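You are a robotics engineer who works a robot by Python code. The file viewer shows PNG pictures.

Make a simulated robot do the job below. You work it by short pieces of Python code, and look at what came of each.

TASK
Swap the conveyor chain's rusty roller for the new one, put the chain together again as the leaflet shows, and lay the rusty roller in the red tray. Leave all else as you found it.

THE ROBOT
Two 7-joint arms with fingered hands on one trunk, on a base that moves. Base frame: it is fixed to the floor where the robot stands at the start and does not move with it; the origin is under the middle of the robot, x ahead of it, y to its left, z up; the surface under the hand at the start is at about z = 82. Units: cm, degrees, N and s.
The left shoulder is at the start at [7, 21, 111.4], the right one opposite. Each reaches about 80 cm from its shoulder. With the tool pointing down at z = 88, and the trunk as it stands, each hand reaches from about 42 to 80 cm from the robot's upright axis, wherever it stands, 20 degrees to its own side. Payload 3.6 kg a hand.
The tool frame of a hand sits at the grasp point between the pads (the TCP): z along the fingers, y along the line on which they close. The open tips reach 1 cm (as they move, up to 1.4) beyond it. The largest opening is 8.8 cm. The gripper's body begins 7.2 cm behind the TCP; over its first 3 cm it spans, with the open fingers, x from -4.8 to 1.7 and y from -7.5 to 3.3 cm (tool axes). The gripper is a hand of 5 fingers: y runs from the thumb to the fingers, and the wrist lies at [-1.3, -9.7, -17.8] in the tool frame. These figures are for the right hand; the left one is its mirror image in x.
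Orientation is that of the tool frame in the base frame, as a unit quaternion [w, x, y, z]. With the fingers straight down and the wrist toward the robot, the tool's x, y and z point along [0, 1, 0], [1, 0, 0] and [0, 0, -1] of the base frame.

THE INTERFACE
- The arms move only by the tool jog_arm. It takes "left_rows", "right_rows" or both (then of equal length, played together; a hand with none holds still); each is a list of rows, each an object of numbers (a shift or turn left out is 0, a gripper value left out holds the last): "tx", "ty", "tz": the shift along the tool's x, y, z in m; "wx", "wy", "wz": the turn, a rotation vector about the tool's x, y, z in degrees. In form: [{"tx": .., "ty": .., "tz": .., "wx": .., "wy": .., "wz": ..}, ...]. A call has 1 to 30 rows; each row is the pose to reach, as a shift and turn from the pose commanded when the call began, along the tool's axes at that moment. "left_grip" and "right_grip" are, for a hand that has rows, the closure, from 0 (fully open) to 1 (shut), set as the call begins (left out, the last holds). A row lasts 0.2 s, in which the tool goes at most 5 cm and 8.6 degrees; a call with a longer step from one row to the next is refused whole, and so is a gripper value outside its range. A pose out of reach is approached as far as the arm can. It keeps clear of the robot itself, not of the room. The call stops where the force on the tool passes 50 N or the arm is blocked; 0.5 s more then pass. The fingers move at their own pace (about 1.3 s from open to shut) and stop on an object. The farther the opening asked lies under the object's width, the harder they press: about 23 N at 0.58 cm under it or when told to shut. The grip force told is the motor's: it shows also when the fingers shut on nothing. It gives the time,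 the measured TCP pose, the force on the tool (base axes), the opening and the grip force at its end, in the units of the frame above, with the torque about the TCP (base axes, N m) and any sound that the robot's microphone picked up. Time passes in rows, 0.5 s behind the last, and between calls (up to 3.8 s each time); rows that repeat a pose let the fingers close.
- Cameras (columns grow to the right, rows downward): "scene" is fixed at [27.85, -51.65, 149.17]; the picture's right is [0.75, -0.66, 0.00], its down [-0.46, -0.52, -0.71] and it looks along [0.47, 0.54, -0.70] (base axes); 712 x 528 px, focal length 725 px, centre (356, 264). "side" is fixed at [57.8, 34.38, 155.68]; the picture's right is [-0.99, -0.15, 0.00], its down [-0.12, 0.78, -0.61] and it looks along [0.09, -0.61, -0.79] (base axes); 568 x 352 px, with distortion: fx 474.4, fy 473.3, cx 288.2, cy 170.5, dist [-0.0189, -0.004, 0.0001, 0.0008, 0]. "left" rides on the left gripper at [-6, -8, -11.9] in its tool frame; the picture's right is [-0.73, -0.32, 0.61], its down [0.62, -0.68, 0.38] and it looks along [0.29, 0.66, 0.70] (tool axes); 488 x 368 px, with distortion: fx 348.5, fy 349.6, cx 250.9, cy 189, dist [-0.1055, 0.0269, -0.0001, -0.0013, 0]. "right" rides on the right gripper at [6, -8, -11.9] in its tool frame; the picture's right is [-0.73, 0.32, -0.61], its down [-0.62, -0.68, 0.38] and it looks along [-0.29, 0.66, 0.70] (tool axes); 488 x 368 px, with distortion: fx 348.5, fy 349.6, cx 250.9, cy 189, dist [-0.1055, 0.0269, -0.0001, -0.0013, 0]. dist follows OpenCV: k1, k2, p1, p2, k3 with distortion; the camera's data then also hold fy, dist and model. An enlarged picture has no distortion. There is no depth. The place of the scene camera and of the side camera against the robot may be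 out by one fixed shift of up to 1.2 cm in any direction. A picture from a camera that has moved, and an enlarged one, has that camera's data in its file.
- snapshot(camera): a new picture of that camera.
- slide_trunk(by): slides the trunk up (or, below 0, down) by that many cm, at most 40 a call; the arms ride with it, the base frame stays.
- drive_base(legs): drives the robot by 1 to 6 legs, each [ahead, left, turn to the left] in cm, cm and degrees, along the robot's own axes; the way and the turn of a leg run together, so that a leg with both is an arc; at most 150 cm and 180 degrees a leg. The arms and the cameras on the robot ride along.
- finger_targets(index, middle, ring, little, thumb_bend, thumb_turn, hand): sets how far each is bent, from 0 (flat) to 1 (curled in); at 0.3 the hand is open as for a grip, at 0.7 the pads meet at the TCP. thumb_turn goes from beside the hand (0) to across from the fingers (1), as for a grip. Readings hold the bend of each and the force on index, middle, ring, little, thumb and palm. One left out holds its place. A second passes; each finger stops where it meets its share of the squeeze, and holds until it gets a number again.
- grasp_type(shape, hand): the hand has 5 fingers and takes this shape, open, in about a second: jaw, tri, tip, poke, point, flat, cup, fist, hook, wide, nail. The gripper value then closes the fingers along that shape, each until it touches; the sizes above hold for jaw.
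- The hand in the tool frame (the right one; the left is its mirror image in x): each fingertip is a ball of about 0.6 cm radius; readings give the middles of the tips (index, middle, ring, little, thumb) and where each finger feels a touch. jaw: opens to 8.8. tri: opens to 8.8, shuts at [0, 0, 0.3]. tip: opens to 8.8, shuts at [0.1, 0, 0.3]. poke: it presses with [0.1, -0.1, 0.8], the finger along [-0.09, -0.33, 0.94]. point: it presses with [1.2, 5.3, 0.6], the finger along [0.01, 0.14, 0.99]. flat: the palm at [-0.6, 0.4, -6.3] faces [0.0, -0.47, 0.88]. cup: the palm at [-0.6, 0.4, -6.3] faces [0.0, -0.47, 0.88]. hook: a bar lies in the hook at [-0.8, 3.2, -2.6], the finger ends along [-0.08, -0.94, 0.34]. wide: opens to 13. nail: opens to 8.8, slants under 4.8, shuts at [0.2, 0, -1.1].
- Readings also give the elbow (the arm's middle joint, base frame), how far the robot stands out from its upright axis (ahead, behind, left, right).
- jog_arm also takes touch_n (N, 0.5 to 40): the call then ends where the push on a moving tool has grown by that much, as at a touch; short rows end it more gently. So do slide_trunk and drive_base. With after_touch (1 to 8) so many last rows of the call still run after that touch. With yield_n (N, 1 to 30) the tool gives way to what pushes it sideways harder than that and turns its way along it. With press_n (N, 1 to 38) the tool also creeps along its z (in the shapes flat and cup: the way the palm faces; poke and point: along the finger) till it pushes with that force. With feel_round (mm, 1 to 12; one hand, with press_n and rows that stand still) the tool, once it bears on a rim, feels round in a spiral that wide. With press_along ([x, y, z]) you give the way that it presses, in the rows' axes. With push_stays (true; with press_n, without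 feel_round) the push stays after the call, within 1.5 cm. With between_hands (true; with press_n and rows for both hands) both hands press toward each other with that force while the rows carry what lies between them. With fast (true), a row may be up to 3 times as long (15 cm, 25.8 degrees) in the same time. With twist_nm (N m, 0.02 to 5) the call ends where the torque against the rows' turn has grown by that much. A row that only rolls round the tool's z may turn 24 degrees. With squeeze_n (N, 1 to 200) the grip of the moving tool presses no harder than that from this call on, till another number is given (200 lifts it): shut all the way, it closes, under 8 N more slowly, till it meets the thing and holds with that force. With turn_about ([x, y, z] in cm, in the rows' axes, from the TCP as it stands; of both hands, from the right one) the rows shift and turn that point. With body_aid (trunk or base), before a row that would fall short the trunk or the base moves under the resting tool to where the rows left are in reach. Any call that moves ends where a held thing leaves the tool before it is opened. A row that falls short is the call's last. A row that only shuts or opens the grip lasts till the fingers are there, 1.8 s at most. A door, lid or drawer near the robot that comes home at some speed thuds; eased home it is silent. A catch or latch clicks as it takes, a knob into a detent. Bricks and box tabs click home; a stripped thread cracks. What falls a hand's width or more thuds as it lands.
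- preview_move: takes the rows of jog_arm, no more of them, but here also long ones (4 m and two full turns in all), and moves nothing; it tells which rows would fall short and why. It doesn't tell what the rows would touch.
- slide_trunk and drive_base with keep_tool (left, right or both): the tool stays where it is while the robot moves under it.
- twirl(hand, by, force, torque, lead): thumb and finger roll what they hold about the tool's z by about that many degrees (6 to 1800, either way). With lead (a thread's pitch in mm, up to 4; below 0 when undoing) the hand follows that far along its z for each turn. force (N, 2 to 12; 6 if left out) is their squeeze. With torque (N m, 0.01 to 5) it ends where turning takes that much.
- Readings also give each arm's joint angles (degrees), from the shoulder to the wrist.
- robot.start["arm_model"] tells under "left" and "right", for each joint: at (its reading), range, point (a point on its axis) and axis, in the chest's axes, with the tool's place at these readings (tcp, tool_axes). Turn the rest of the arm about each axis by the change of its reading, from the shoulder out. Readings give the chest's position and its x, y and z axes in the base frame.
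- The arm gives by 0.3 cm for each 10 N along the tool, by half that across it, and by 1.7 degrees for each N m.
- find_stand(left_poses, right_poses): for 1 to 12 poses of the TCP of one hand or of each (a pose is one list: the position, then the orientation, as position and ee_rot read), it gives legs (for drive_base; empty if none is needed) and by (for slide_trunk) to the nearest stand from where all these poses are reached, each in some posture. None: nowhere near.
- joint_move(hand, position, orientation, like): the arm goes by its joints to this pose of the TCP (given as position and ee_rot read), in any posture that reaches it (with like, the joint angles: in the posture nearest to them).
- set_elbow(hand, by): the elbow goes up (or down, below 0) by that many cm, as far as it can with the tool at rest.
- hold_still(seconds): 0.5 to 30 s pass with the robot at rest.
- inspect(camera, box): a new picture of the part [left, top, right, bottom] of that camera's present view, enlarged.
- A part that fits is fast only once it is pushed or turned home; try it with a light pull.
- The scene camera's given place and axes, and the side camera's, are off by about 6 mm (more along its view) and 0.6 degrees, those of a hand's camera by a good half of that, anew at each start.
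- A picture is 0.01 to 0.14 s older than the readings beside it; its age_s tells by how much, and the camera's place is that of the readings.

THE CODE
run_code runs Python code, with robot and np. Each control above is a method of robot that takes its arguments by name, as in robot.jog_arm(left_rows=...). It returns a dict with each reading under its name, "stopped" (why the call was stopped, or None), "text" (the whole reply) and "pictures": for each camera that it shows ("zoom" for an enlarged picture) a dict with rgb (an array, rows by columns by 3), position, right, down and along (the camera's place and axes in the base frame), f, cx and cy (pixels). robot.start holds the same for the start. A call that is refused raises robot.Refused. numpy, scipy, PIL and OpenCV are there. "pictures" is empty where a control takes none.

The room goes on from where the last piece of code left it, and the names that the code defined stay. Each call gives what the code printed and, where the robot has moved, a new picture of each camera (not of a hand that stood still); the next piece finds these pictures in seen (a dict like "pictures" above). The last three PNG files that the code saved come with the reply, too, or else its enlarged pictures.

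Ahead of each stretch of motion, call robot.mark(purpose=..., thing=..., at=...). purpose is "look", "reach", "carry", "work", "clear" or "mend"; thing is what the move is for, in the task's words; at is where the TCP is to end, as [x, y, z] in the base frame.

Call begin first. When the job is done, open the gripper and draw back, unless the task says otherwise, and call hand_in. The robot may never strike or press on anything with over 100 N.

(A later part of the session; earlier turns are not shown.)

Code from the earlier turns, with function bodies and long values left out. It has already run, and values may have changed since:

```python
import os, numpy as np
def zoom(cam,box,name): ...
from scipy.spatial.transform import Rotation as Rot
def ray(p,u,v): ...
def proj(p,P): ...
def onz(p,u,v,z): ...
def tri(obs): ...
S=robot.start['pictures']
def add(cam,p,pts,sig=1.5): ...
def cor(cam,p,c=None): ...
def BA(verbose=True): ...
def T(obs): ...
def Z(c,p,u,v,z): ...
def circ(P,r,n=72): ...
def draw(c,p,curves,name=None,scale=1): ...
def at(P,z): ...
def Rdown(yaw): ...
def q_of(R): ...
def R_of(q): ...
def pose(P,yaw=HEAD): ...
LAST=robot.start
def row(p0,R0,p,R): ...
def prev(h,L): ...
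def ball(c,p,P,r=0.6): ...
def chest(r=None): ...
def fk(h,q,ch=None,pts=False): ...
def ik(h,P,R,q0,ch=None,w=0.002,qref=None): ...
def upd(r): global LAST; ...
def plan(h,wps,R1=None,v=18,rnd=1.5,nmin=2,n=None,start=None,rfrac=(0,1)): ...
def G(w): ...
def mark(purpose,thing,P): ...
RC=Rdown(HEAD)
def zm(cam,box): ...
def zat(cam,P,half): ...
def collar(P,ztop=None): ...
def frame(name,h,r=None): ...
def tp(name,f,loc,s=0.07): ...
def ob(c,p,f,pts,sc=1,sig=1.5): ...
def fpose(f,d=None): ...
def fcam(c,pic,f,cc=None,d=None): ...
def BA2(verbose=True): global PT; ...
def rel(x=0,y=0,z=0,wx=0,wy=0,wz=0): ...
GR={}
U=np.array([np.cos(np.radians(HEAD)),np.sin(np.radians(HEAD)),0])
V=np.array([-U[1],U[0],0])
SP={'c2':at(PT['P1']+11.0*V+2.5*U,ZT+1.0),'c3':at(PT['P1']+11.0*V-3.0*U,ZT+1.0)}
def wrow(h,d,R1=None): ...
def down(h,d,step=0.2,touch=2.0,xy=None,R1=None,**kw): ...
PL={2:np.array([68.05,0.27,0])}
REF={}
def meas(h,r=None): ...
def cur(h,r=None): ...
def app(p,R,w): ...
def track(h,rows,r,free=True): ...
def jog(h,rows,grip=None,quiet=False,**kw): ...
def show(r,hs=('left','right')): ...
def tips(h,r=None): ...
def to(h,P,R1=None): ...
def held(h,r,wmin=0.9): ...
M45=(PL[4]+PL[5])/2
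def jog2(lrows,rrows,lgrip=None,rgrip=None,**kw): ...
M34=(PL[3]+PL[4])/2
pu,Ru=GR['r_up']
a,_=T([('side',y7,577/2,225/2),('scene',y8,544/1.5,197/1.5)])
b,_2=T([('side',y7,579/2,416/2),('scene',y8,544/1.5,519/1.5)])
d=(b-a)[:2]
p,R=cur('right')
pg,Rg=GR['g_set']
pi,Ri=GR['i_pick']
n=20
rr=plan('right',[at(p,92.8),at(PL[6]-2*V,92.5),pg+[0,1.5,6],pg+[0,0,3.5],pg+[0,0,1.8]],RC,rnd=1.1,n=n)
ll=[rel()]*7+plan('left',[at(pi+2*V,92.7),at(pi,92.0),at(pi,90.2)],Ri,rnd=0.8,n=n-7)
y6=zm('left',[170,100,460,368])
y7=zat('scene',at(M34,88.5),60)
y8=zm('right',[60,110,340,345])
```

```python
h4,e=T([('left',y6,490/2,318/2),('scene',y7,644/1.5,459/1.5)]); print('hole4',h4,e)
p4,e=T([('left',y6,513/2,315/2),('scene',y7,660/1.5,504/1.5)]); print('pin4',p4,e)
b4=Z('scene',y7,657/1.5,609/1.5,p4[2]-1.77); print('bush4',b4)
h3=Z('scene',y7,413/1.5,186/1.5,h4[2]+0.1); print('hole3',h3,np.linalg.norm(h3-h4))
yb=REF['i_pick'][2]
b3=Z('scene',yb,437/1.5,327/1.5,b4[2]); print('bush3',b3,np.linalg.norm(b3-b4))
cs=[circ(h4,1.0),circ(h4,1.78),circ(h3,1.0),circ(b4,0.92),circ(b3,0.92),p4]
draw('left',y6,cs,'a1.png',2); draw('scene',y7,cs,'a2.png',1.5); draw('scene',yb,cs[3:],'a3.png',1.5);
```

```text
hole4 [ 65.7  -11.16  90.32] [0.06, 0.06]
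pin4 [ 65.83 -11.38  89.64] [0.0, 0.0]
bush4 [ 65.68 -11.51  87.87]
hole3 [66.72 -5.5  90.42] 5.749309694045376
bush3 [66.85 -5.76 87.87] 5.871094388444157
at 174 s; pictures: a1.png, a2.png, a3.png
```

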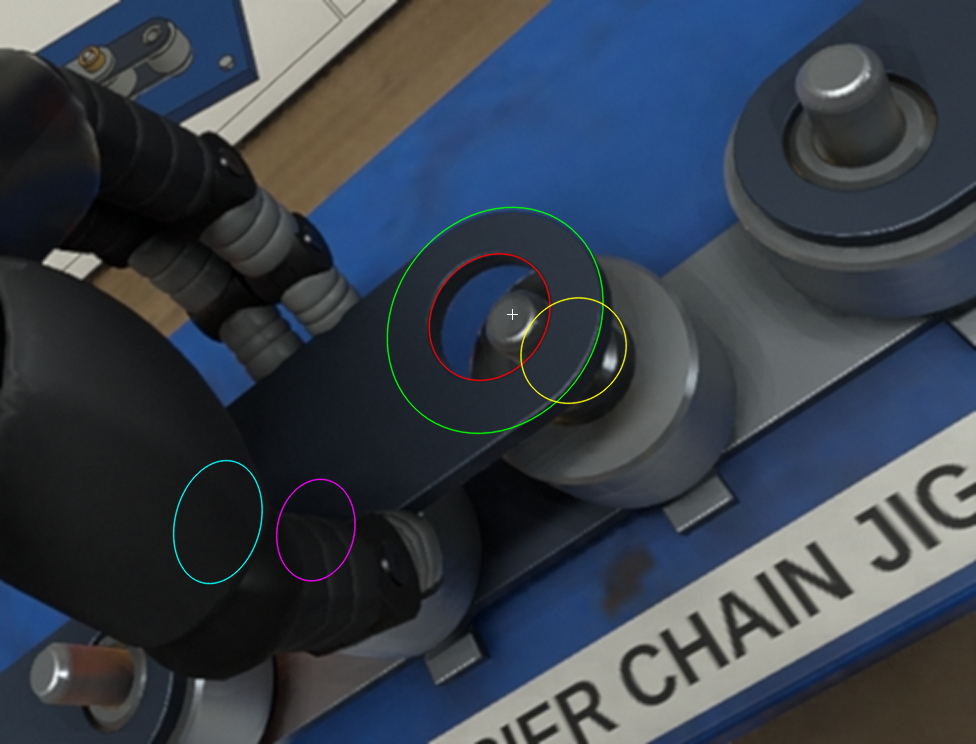

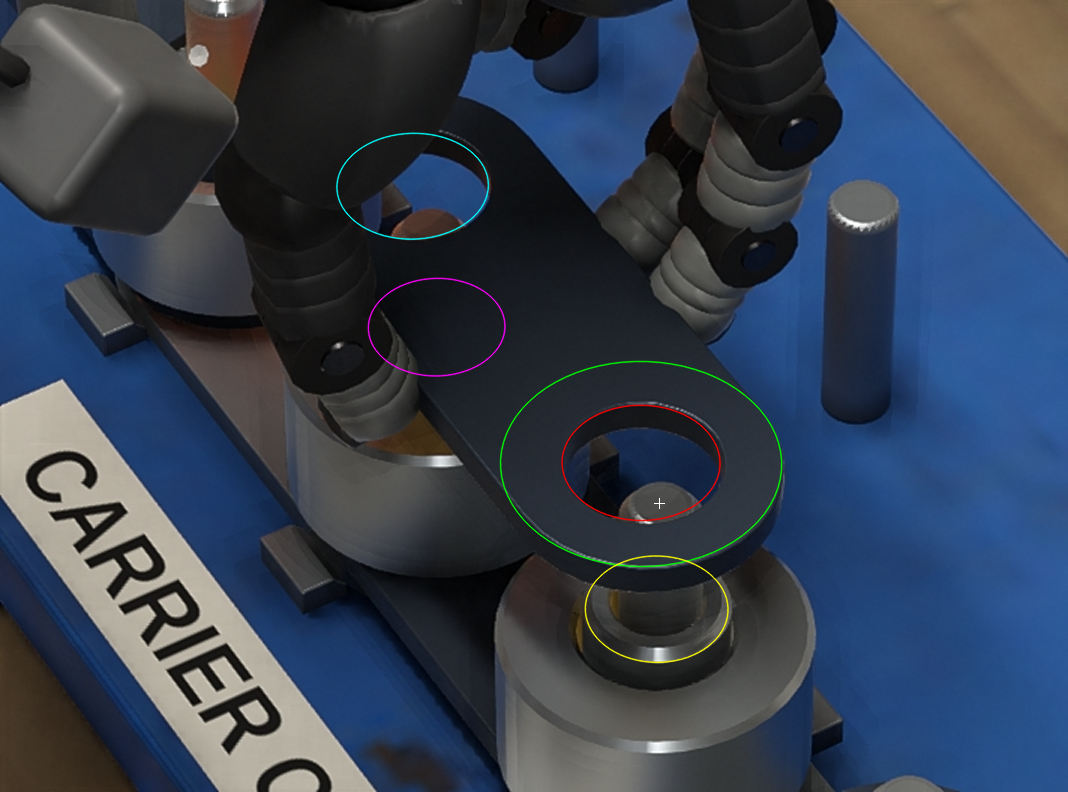

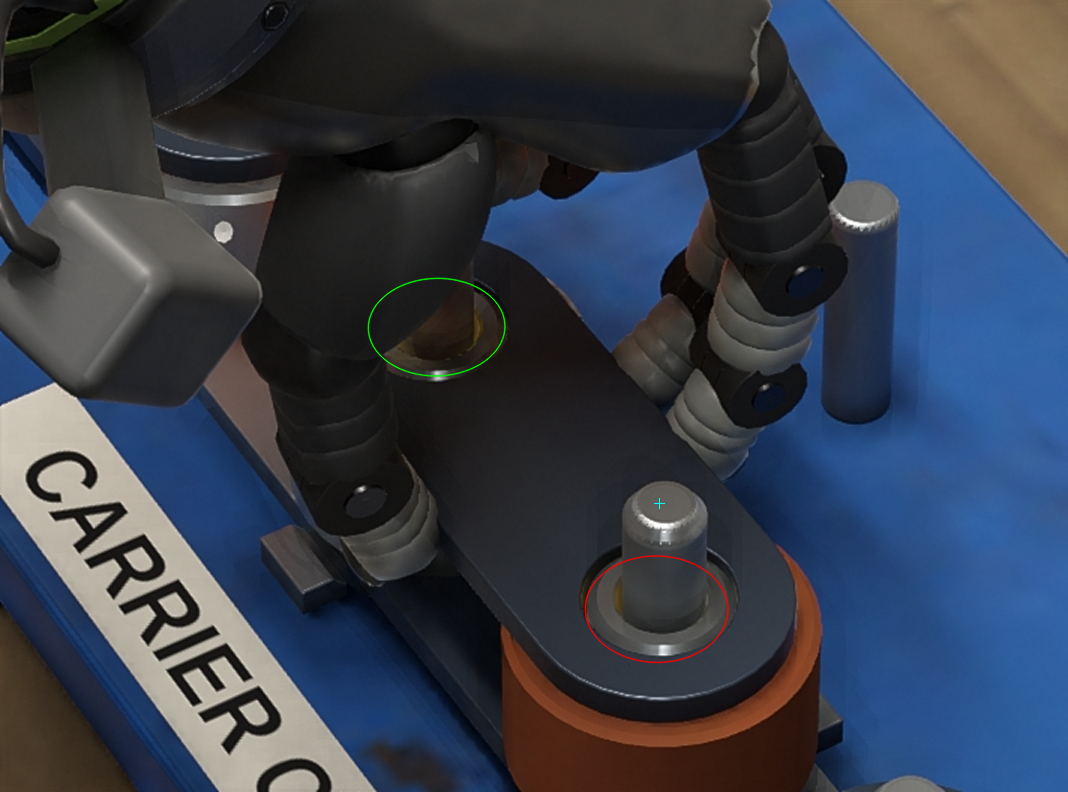

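```python
p,R=cur('left'); q=p+[0.14,-0.21,0]; R2=Rot.from_rotvec([0,0,np.radians(-0.25)]).as_matrix()@R
r=jog('left',[to('left',at(q,z),R2) for z in (90.0,89.55,89.1,88.7,88.4,88.25)],touch_n=3)
y6=zm('left',[170,100,460,368]); y7=zat('scene',at(M34,88.5),60)
draw('left',y6,[],'a1.png',2); draw('scene',y7,[],'a2.png',1.5);
```

```text
t 176.0 stopped None
left p [66.68 -8.34 88.12] yaw -10.14 zax [0.18 0.15] | cmd [66.7  -8.35 88.23] yaw -10.29 | F [-0.3, -0.6, -0.7] M [0.0, 0.0, -0.01] w 3.06 gf 9.6
   tips [[-0.66, 2.1, 0.39], [0.66, 2.12, 0.36], [0.02, -2.32, 0.22]] ff [5.2, 4.5, 0.0, 0.0, 9.8, 0.0] q [85.8, -3.2, -92.8, 50.2, 59.4, -59.8, 52.6]
   > left_touch: [[-0.66, 1.69, 0.31], [0.67, 1.69, 0.26], -, -, [-0.02, -1.86, 0.21]]
at 176 s; pictures: scene, left, side, a1.png, a2.png
```

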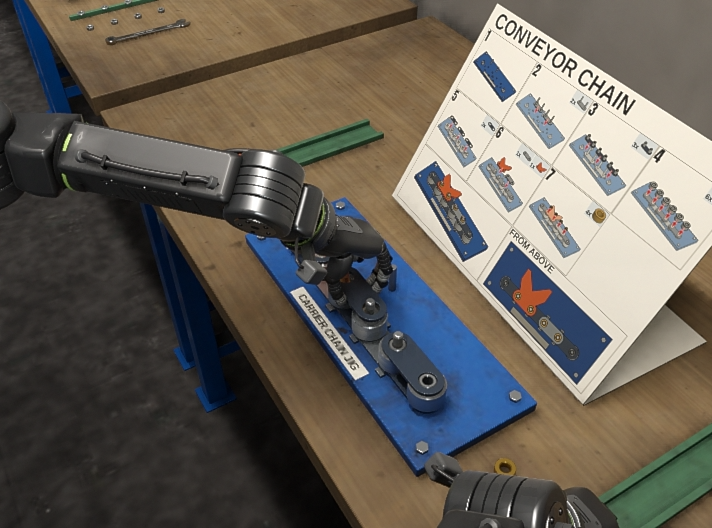

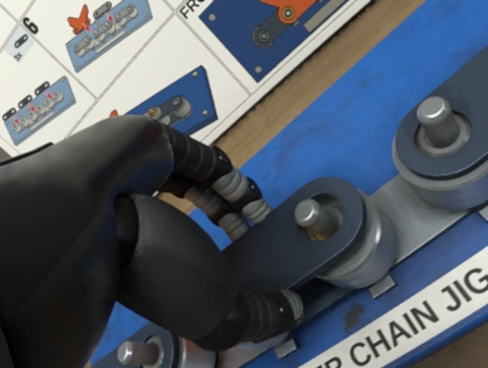

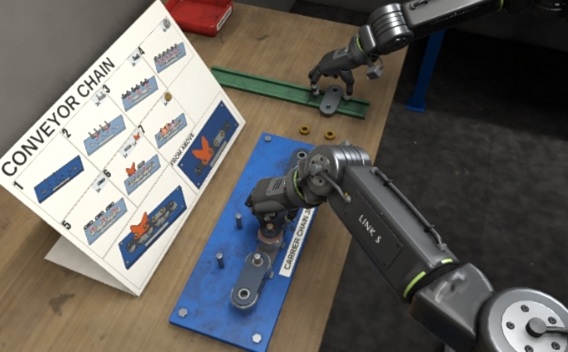

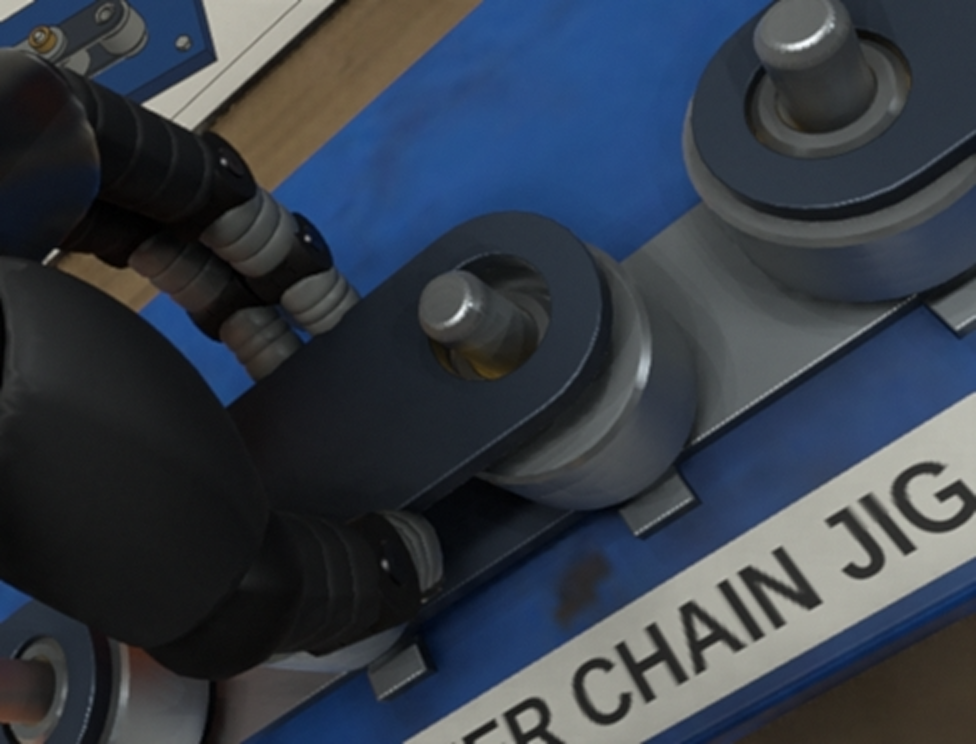

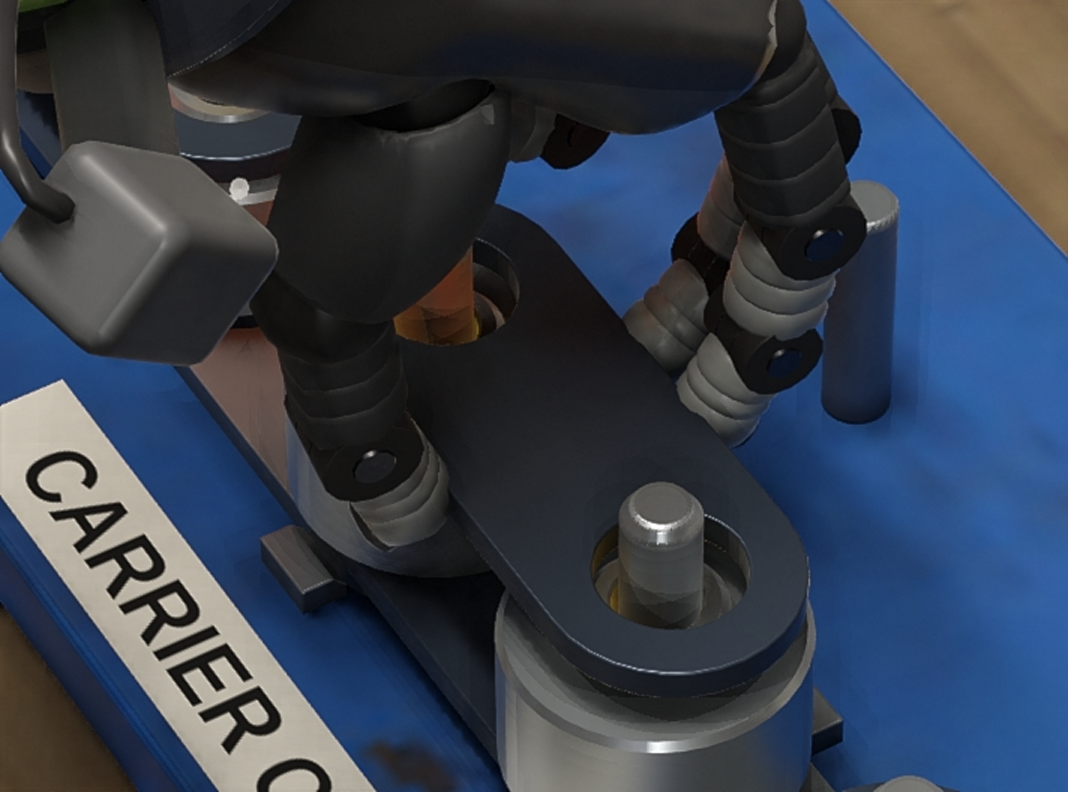

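```python
h4,e=T([('left',y6,490/2,318/2),('scene',y7,670/1.5,571/1.5)]); print('hole4',h4,e)
p4,e=T([('left',y6,446/2,299/2),('scene',y7,660/1.5,504/1.5)]); print('pin4',p4,e, p4-h4)
d=(p4-h4)[:2]*0.8
if np.linalg.norm(d)<0.25:
    p,R=cur('left'); q=p+np.r_[d,0]; R2=Rot.from_rotvec([0,0,np.radians(-0.2)]).as_matrix()@R
    r=jog('left',[to('left',at(q,z),R2) for z in (88.2,88.05,87.9,87.75,87.6,87.45,87.3,87.2)],touch_n=3)
y6=zm('left',[170,100,460,368]); y7=zat('scene',at(M34,88.5),60)
draw('left',y6,[],'a1.png',2); draw('scene',y7,[],'a2.png',1.5);
```

```text
hole4 [ 66.05 -11.3   88.08] [0.05, 0.05]
pin4 [ 65.99 -11.16  89.29] [0.05, 0.05] [-0.05  0.13  1.21]
t 178.3 stopped stopped in row 8 (left hand): the force on the tool changed by as much as was asked; the commanded pose now lies on the row's line, as far along as the tool got
left p [66.57 -8.15 87.41] yaw -10.55 zax [0.34 0.13] | cmd [66.66 -8.24 87.41] yaw -10.49 | F [1.0, 1.4, 1.7] M [-0.03, 0.03, 0.0] w 2.95 gf 9.8
   tips [[-0.84, 2.06, 0.42], [0.66, 2.12, 0.36], [0.02, -2.32, 0.22]] ff [5.0, 4.7, 0.1, 0.0, 9.2, 0.0] q [84.9, -2.9, -92.9, 50.4, 58.8, -59.1, 52.3]
   > left_touch: [[-0.84, 1.69, 0.31], [0.73, 1.71, 0.25], -, -, [0.01, -1.98, 0.23]]
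at 178 s; pictures: scene, left, side, a1.png, a2.png
```

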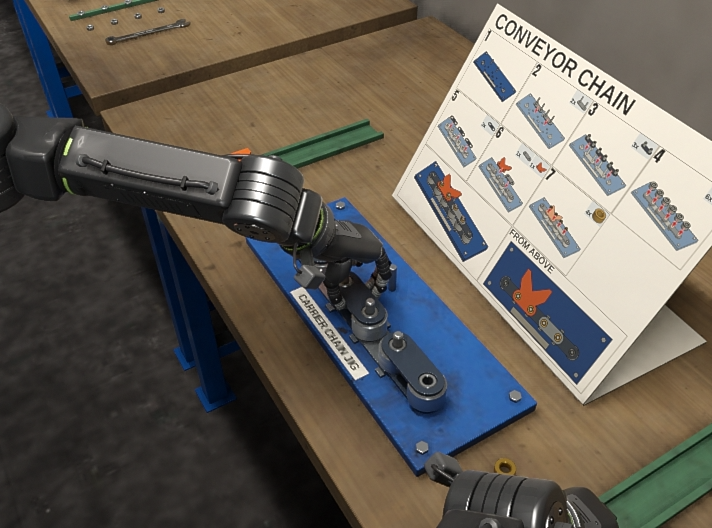

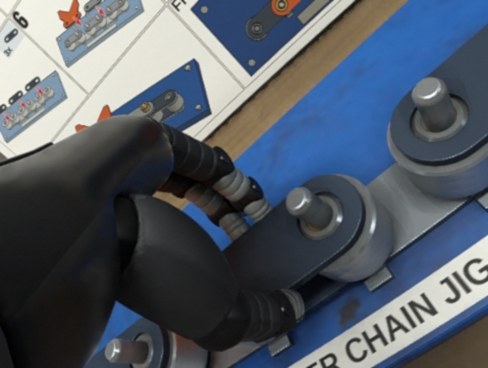

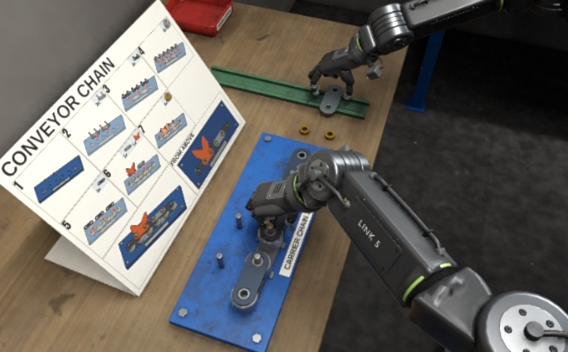

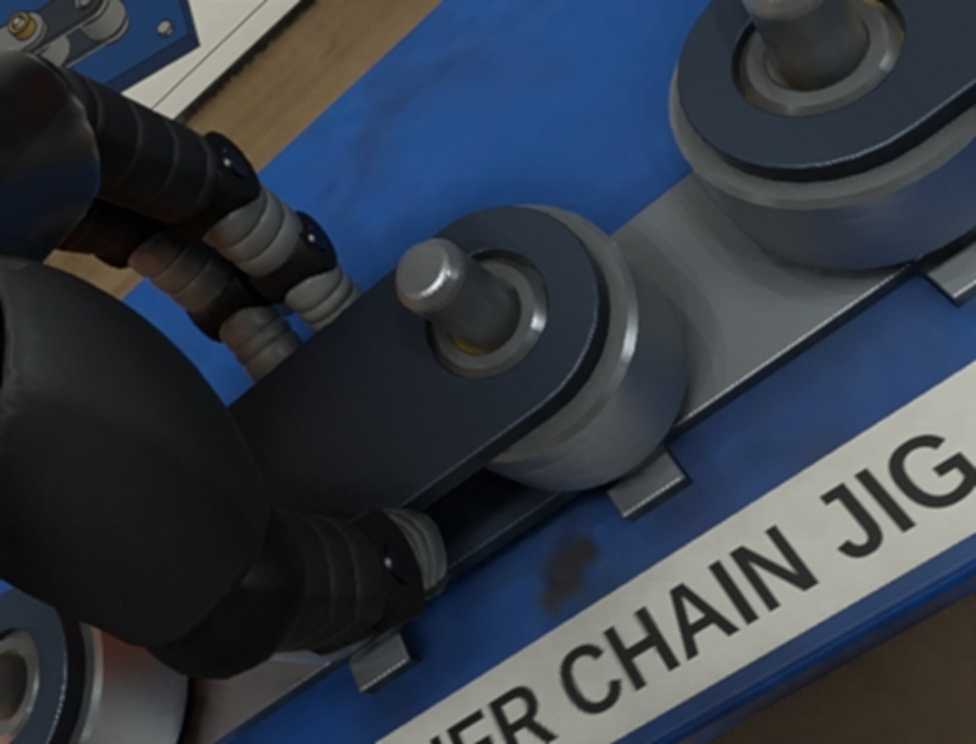

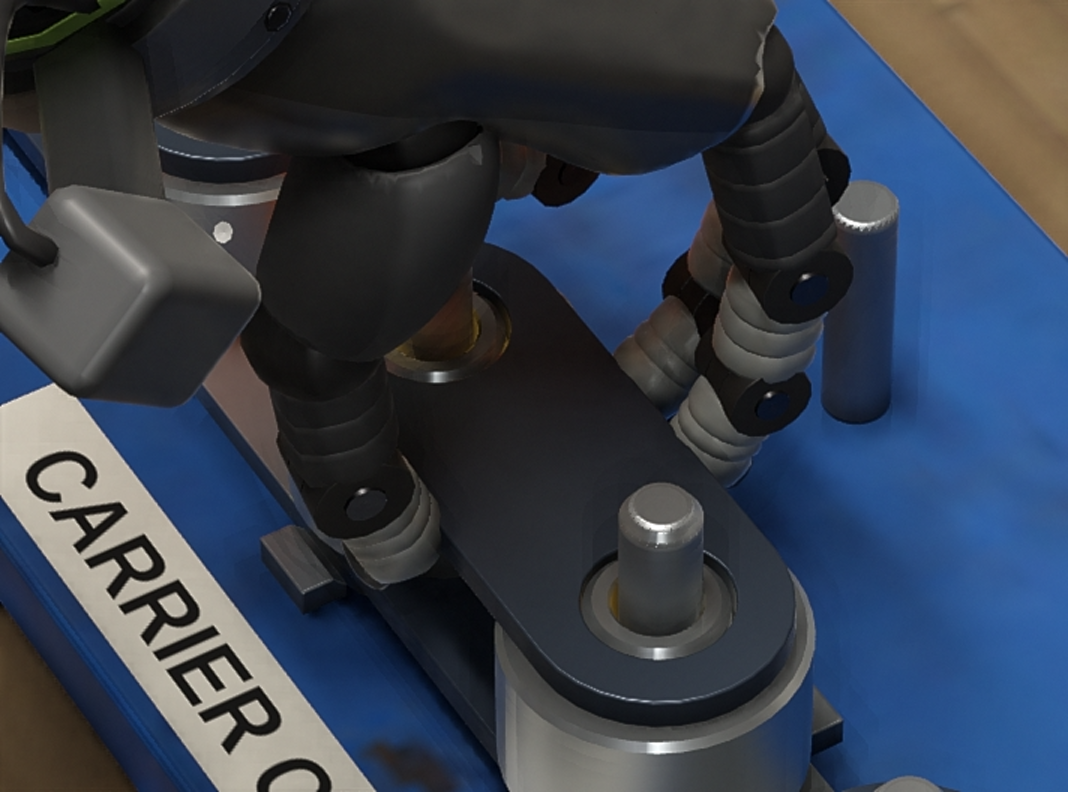

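```python
def intool(c,pic,r,u,v,zt):
    """where the pixel's ray meets the plane z_tool=zt, in tool axes"""
    p,R=meas(c,r); o,d=ray(cor(c,pic),u,v); o=R.T@(o-p); d=R.T@d
    return o+d*(zt-o[2])/d[2]
a=intool('right',REF['g_pick'][0],REF['g_pick'][1],495/2,324/2,0.0)
b=intool('right',REF['g_set'][0],REF['g_set'][1],491/2,328/2,0.0)
y8=zm('right',[60,110,340,345])
c=intool('right',y8,LAST,432/2,380/2,cur('right')[0][2]-83.49)
print(a,b,c)
p,R=cur('right'); tg=at(p+R@np.r_[(c-a)[:2],0],83.45); print(tg,GR['g_set'][0])
pl,Rl=cur('left'); po,Ro=GR['o_set']
mark('clear','middle inner plate',pl+[0,0,5])
r=jog('left',[rel(),rel(z=-0.05),rel(z=-0.7),rel(z=-2.0)],grip=G(5.0),squeeze_n=200,quiet=True)
mark('reach','orange outer plate',po)
n=17
ll=plan('left',[at(pl,92.8),at(PL[1]+2*V,92.3),po+[0,-1.5,6],po+[0,0,3.5],po+[0,0,1.9]],Ro,rnd=1.1,n=n)
rr=plan('right',[tg],RC,n=5); rr=[rel()]*(n-5)+rr
r=jog2(ll,rr,lgrip=G(8.1))
y6=zm('left',[170,100,460,368]); y8=zm('right',[60,110,340,345]); y7=zat('scene',at(M34,88.5),60)
draw('left',y6,[],'a1.png',2); draw('scene',y7,[],'a2.png',1.5); draw('right',y8,[],'a3.png',2);
```

```text
[2.79 0.28 0.  ] [2.92 0.06 0.  ] [ 2.86 -0.    1.79]
[ 59.79 -42.55  83.45] [ 60.04 -42.63  83.49]
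t 185.3 stopped None
left p [69.89 26.   85.25] yaw -9.65 zax [ 0.63 -0.22] | cmd [69.87 26.03 85.32] yaw -9.52 | F [-0.3, 0.0, 0.2] M [0.03, 0.03, 0.01] w 7.94 gf 0.1
   tips [[-0.77, 4.6, 0.28], [0.77, 4.64, 0.44], [-0.05, -4.69, 0.21]] ff [0.0, 0.1, 0.1, 0.1, 0.0, 0.1] q [78.2, 38.5, -84.4, 62.0, 71.3, -47.7, 18.8]
right p [ 59.89 -42.46  83.64] yaw -10.14 zax [-0.07  0.09] | cmd [ 59.81 -42.53  83.48] yaw -10.05 | F [-0.6, 0.0, -0.4] M [-0.05, 0.01, 0.03] w 5.49 gf 0.0
   tips [[0.74, 3.17, 0.41], [-0.69, 3.31, 0.3], [-0.02, -3.34, 0.27]] ff [0.0, 0.0, 0.1, 0.0, 0.1, 0.1] q [94.4, 64.1, -114.9, 83.0, 68.1, -38.8, 44.1]
at 185 s; pictures: scene, right, left, side, a1.png, a2.png, a3.png
```

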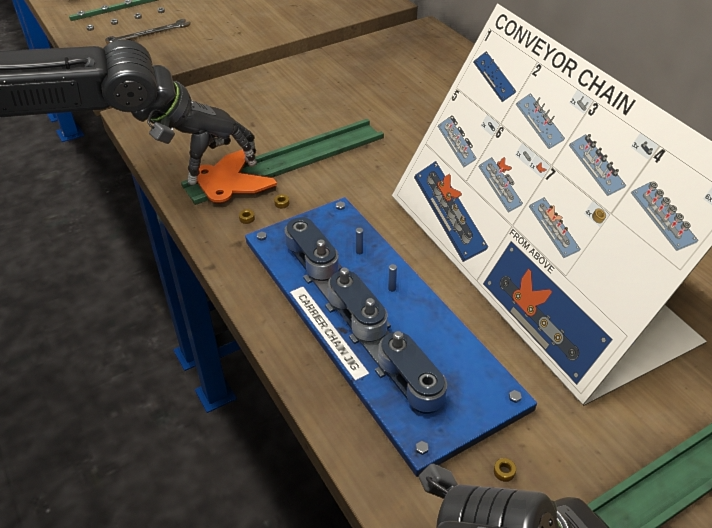

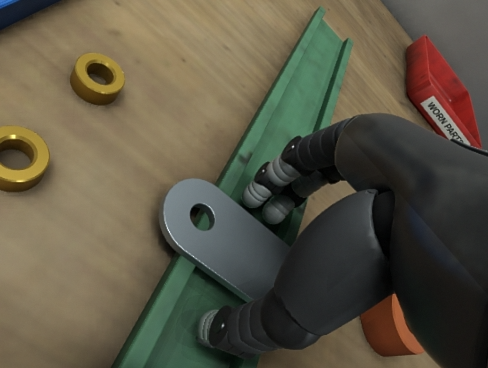

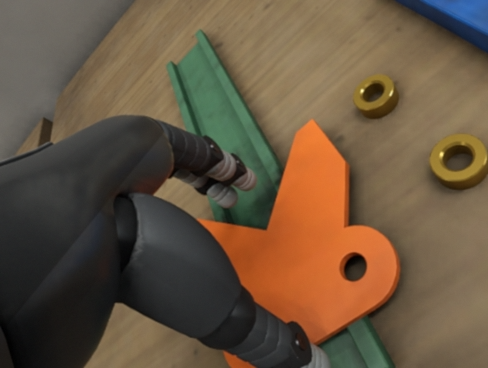

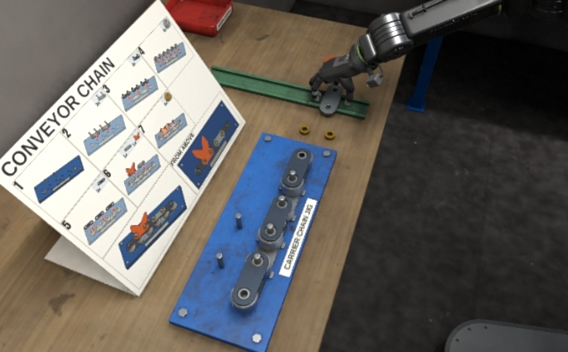

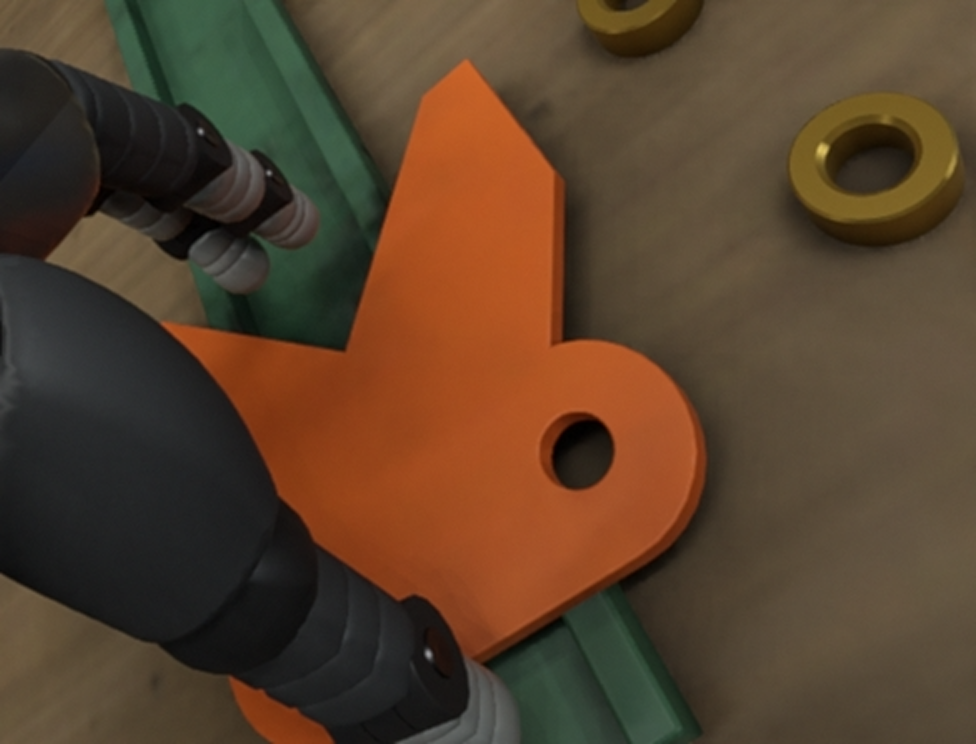

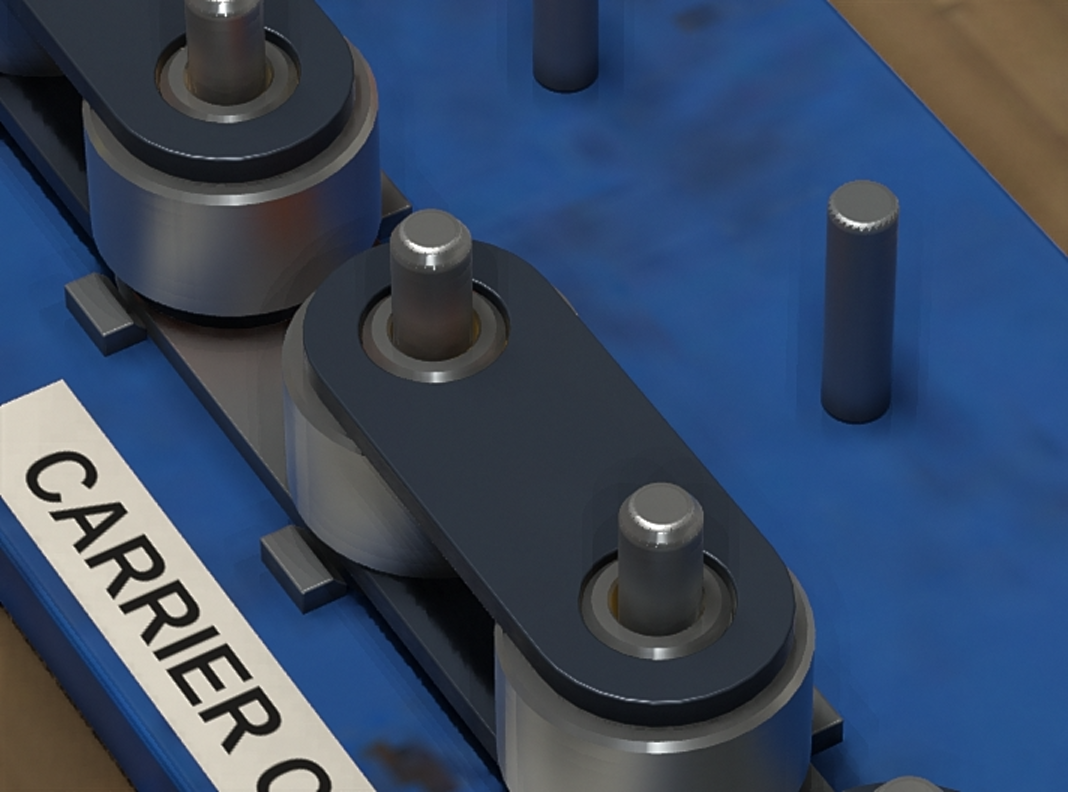

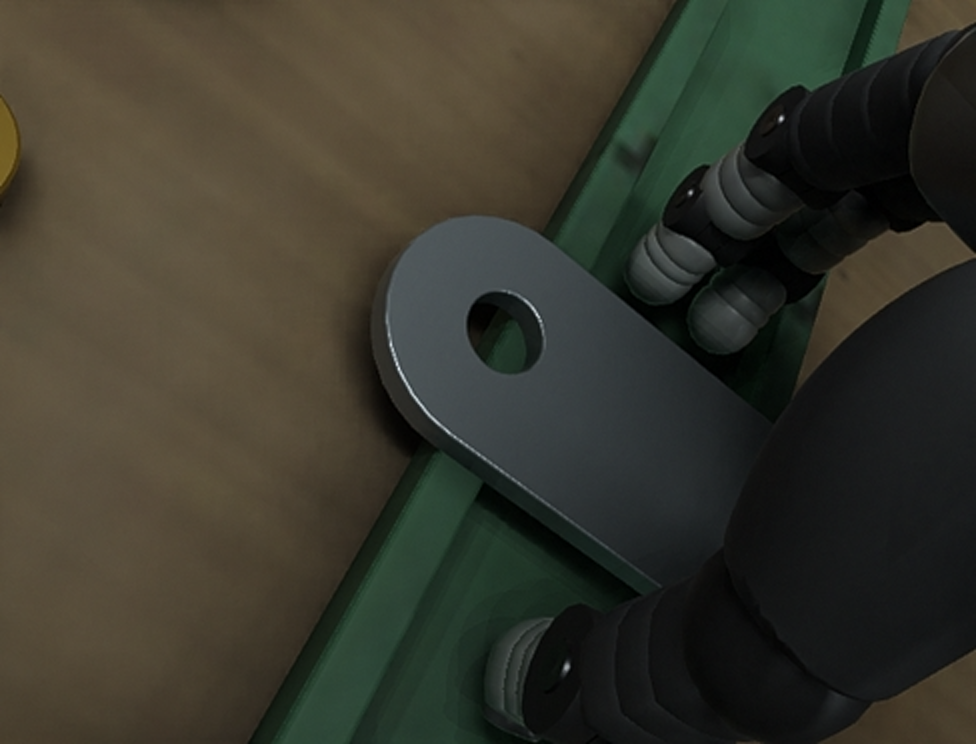

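```python
MOUNT={}
for h in('left','right'):
    acc=[]
    for pic,rr in [(S[h],robot.start)]+([(REF['o_pick'][0],REF['o_pick'][1]),(REF['i_pick'][0],REF['i_pick'][1])] if h=='left' else [(REF['r_pick'][0],REF['r_pick'][1]),(REF['g_set'][0],REF['g_set'][1])]):
        p,R=meas(h,rr); acc.append(R.T@np.array([pic['right'],pic['down'],pic['along']]).T)
    MOUNT[h]=(np.array([6 if h=='right' else -6,-8,-11.9]),Rot.from_matrix(acc).mean().as_matrix())
def tcam(h,pic,p=np.zeros(3),R=np.eye(3)):
    q=dict(pic); m,Rm=MOUNT[h]; q['position']=p+R@m; q['right'],q['down'],q['along']=(R@Rm).T; return q
def intool(h,pic,u,v,zt):
    o,d=ray(cor(h,tcam(h,pic)),u,v); return o+d*(zt-o[2])/d[2]
print(intool('right',REF['g_pick'][0],495/2,324/2,0.0),intool('right',y8,506/2,332/2,0.0))
mark('reach','grey outer plate',cur('right')[0])
r=jog('right',[rel(x=-0.13,z=0.04)]*5,grip=1.0,squeeze_n=10)
y8=zm('right',[60,110,340,345]); draw('right',y8,[],'a3.png',2)
if r['right_gripper_width']>2.8 and r['right_finger forces'][4]>2:
    p,R=cur('right'); pg,Rg=GR['g_pick']
    mark('carry','grey outer plate',pg)
    r=jog('right',plan('right',[p+[0,0,6],at(p+8*V+1.5*U,91.5),at(pg-3*V,92.2),at(pg,91.7),at(pg,90.1)],Rg,v=18,rnd=1.0))
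y6=zm('right',[60,110,340,345]); y7=zat('side',at(M45,89),45); y9=zat('scene',at(M45,89),50)
draw('right',y6,[],'a1.png',2); draw('side',y7,[],'a2.png',2); draw('scene',y9,[],'a3.png',1.5);
```

```text
[2.75 0.23 0.  ] [2.56 0.24 0.  ]
t 186.8 stopped None
right p [ 59.89 -42.57  83.46] yaw -10.23 zax [-0.07  0.09] | cmd [ 59.8  -42.65  83.44] yaw -10.07 | F [0.1, -0.4, -0.5] M [-0.02, 0.03, 0.0] w 3.18 gf 9.9
   tips [[0.66, 2.03, 0.33], [-0.74, 2.0, 0.21], [-0.07, -2.33, 0.21]] ff [3.6, 3.8, 0.1, 0.1, 7.8, 0.0] q [94.3, 64.2, -114.9, 82.9, 68.1, -38.6, 43.9]
   > left_mean force: [-0.23, 0.16, -0.09]
   > right_mean force: [0.02, 0.04, -0.04]
   > right_touch: [[0.64, 1.63, 0.3], [-0.73, 1.62, 0.3], -, -, [0.06, -1.99, 0.22]]
t 191.2 stopped None
right p [ 65.49 -13.88  89.98] yaw -10.14 zax [-0.09 -0.07] | cmd [ 65.53 -13.9   90.08] yaw -10.07 | F [-0.7, -0.4, -1.3] M [0.0, 0.01, -0.01] w 3.02 gf 9.9
   tips [[0.66, 2.03, 0.33], [-0.74, 1.91, 0.29], [0.12, -2.37, 0.14]] ff [4.9, 4.4, 0.1, 0.0, 9.5, 0.0] q [98.4, 28.9, -109.4, 81.8, 62.9, -61.3, 74.4]
   > right_touch: [[0.69, 1.72, 0.35], [-0.71, 1.61, 0.27], -, -, [0.1, -1.96, 0.19]]
at 191 s; pictures: scene, right, side, a1.png, a2.png, a3.png
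```

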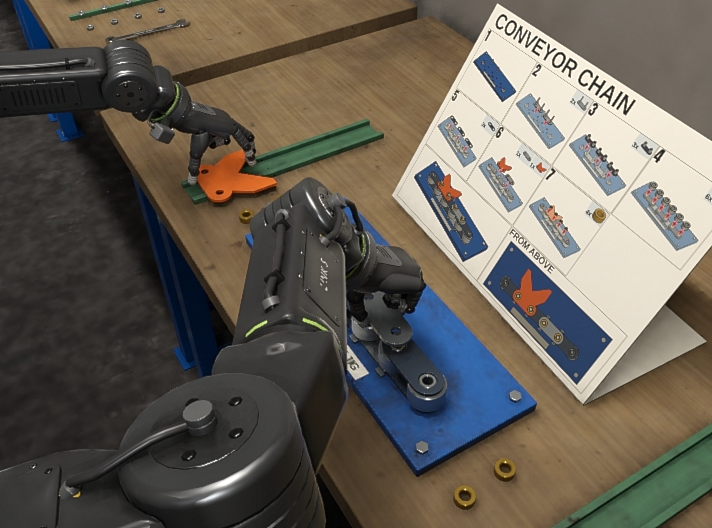

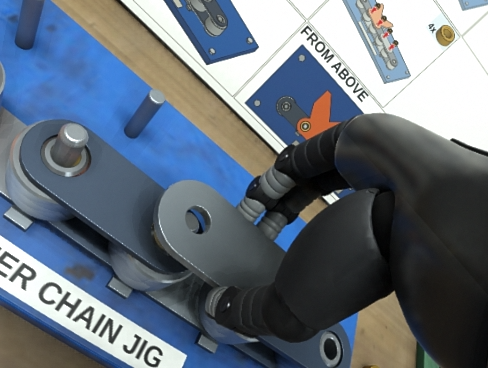

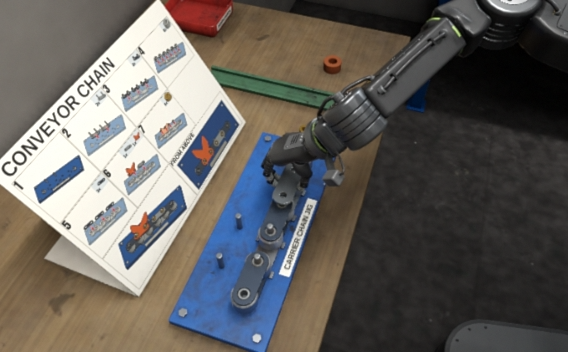

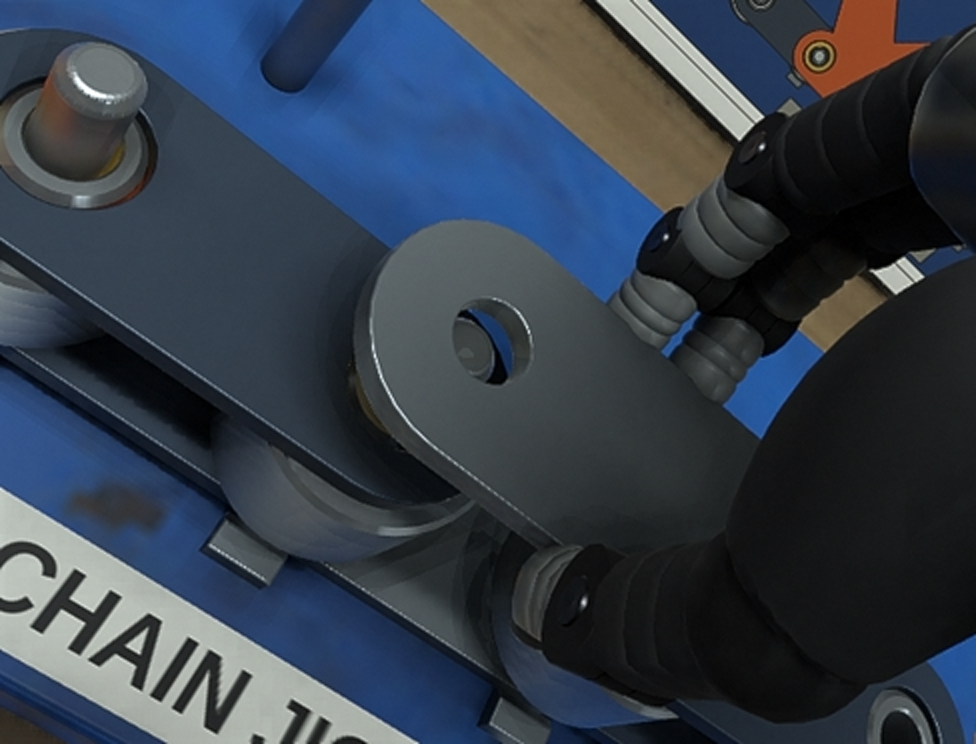

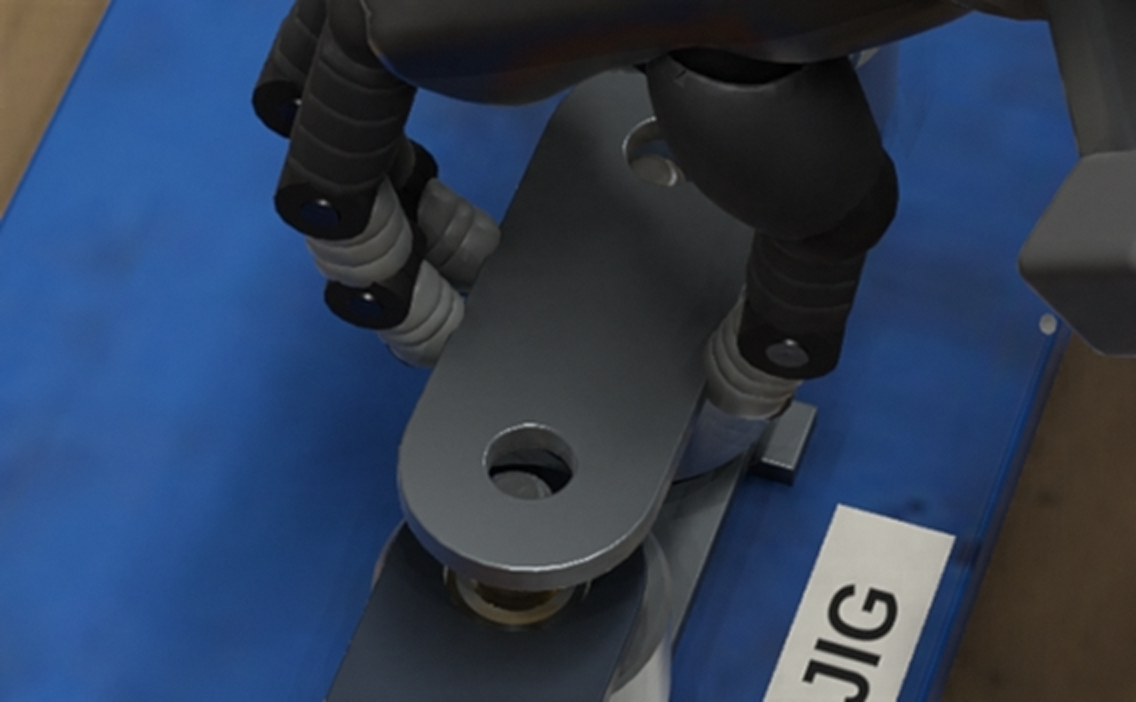

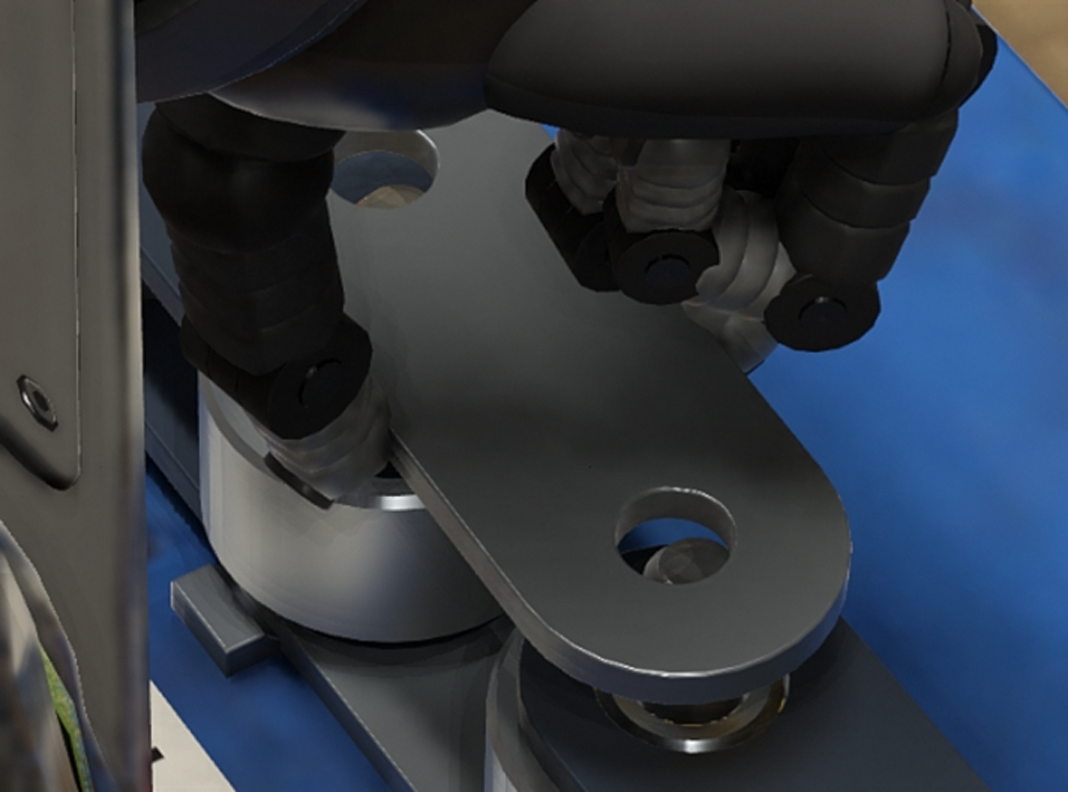

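```python
H4,e1=T([('side',y7,530/2,462/2),('scene',y9,383/1.5,169/1.5)]); H5,e2=T([('side',y7,667/2,152/2),('scene',y9,676/1.5,535/1.5)])
ys=zat('side',at(PL[4],89),45); yc=zat('scene',at(M34,88.5),60)
Q4,e3=T([('side',ys,576/2,333/2),('scene',yc,661/1.5,505/1.5)]); Q5,e4=T([('side',ys,709/2,14/2),('scene',y9,691/1.5,561/1.5)])
Q3,e5=T([('side',ys,428/2,681/2),('scene',yc,431/1.5,230/1.5)])
print(H4,e1,H5,e2,np.linalg.norm(H4-H5)); print(Q4,e3,Q5,e4,np.linalg.norm(Q4-Q5),Q3,e5); print(Q4-H4,Q5-H5)
cs=[circ(H4,0.58),circ(H5,0.58),circ(Q4,0.33),circ(Q5,0.33)]
draw('side',y7,cs,'a2.png',2); draw('scene',y9,cs,'a3.png',1.5);
```

```text
[ 65.74 -11.25  90.24] [0.0, 0.0] [ 64.68 -16.88  90.09] [0.0, 0.0] 5.729863582348746
[ 65.98 -11.23  89.4 ] [0.0, 0.0] [ 64.96 -16.86  89.46] [0.02, 0.02] 5.721620102075328 [67.02 -5.5  89.42] [0.01, 0.01]
[ 0.24  0.02 -0.85] [ 0.28  0.02 -0.62]
at 191 s; pictures: a2.png, a3.png
```

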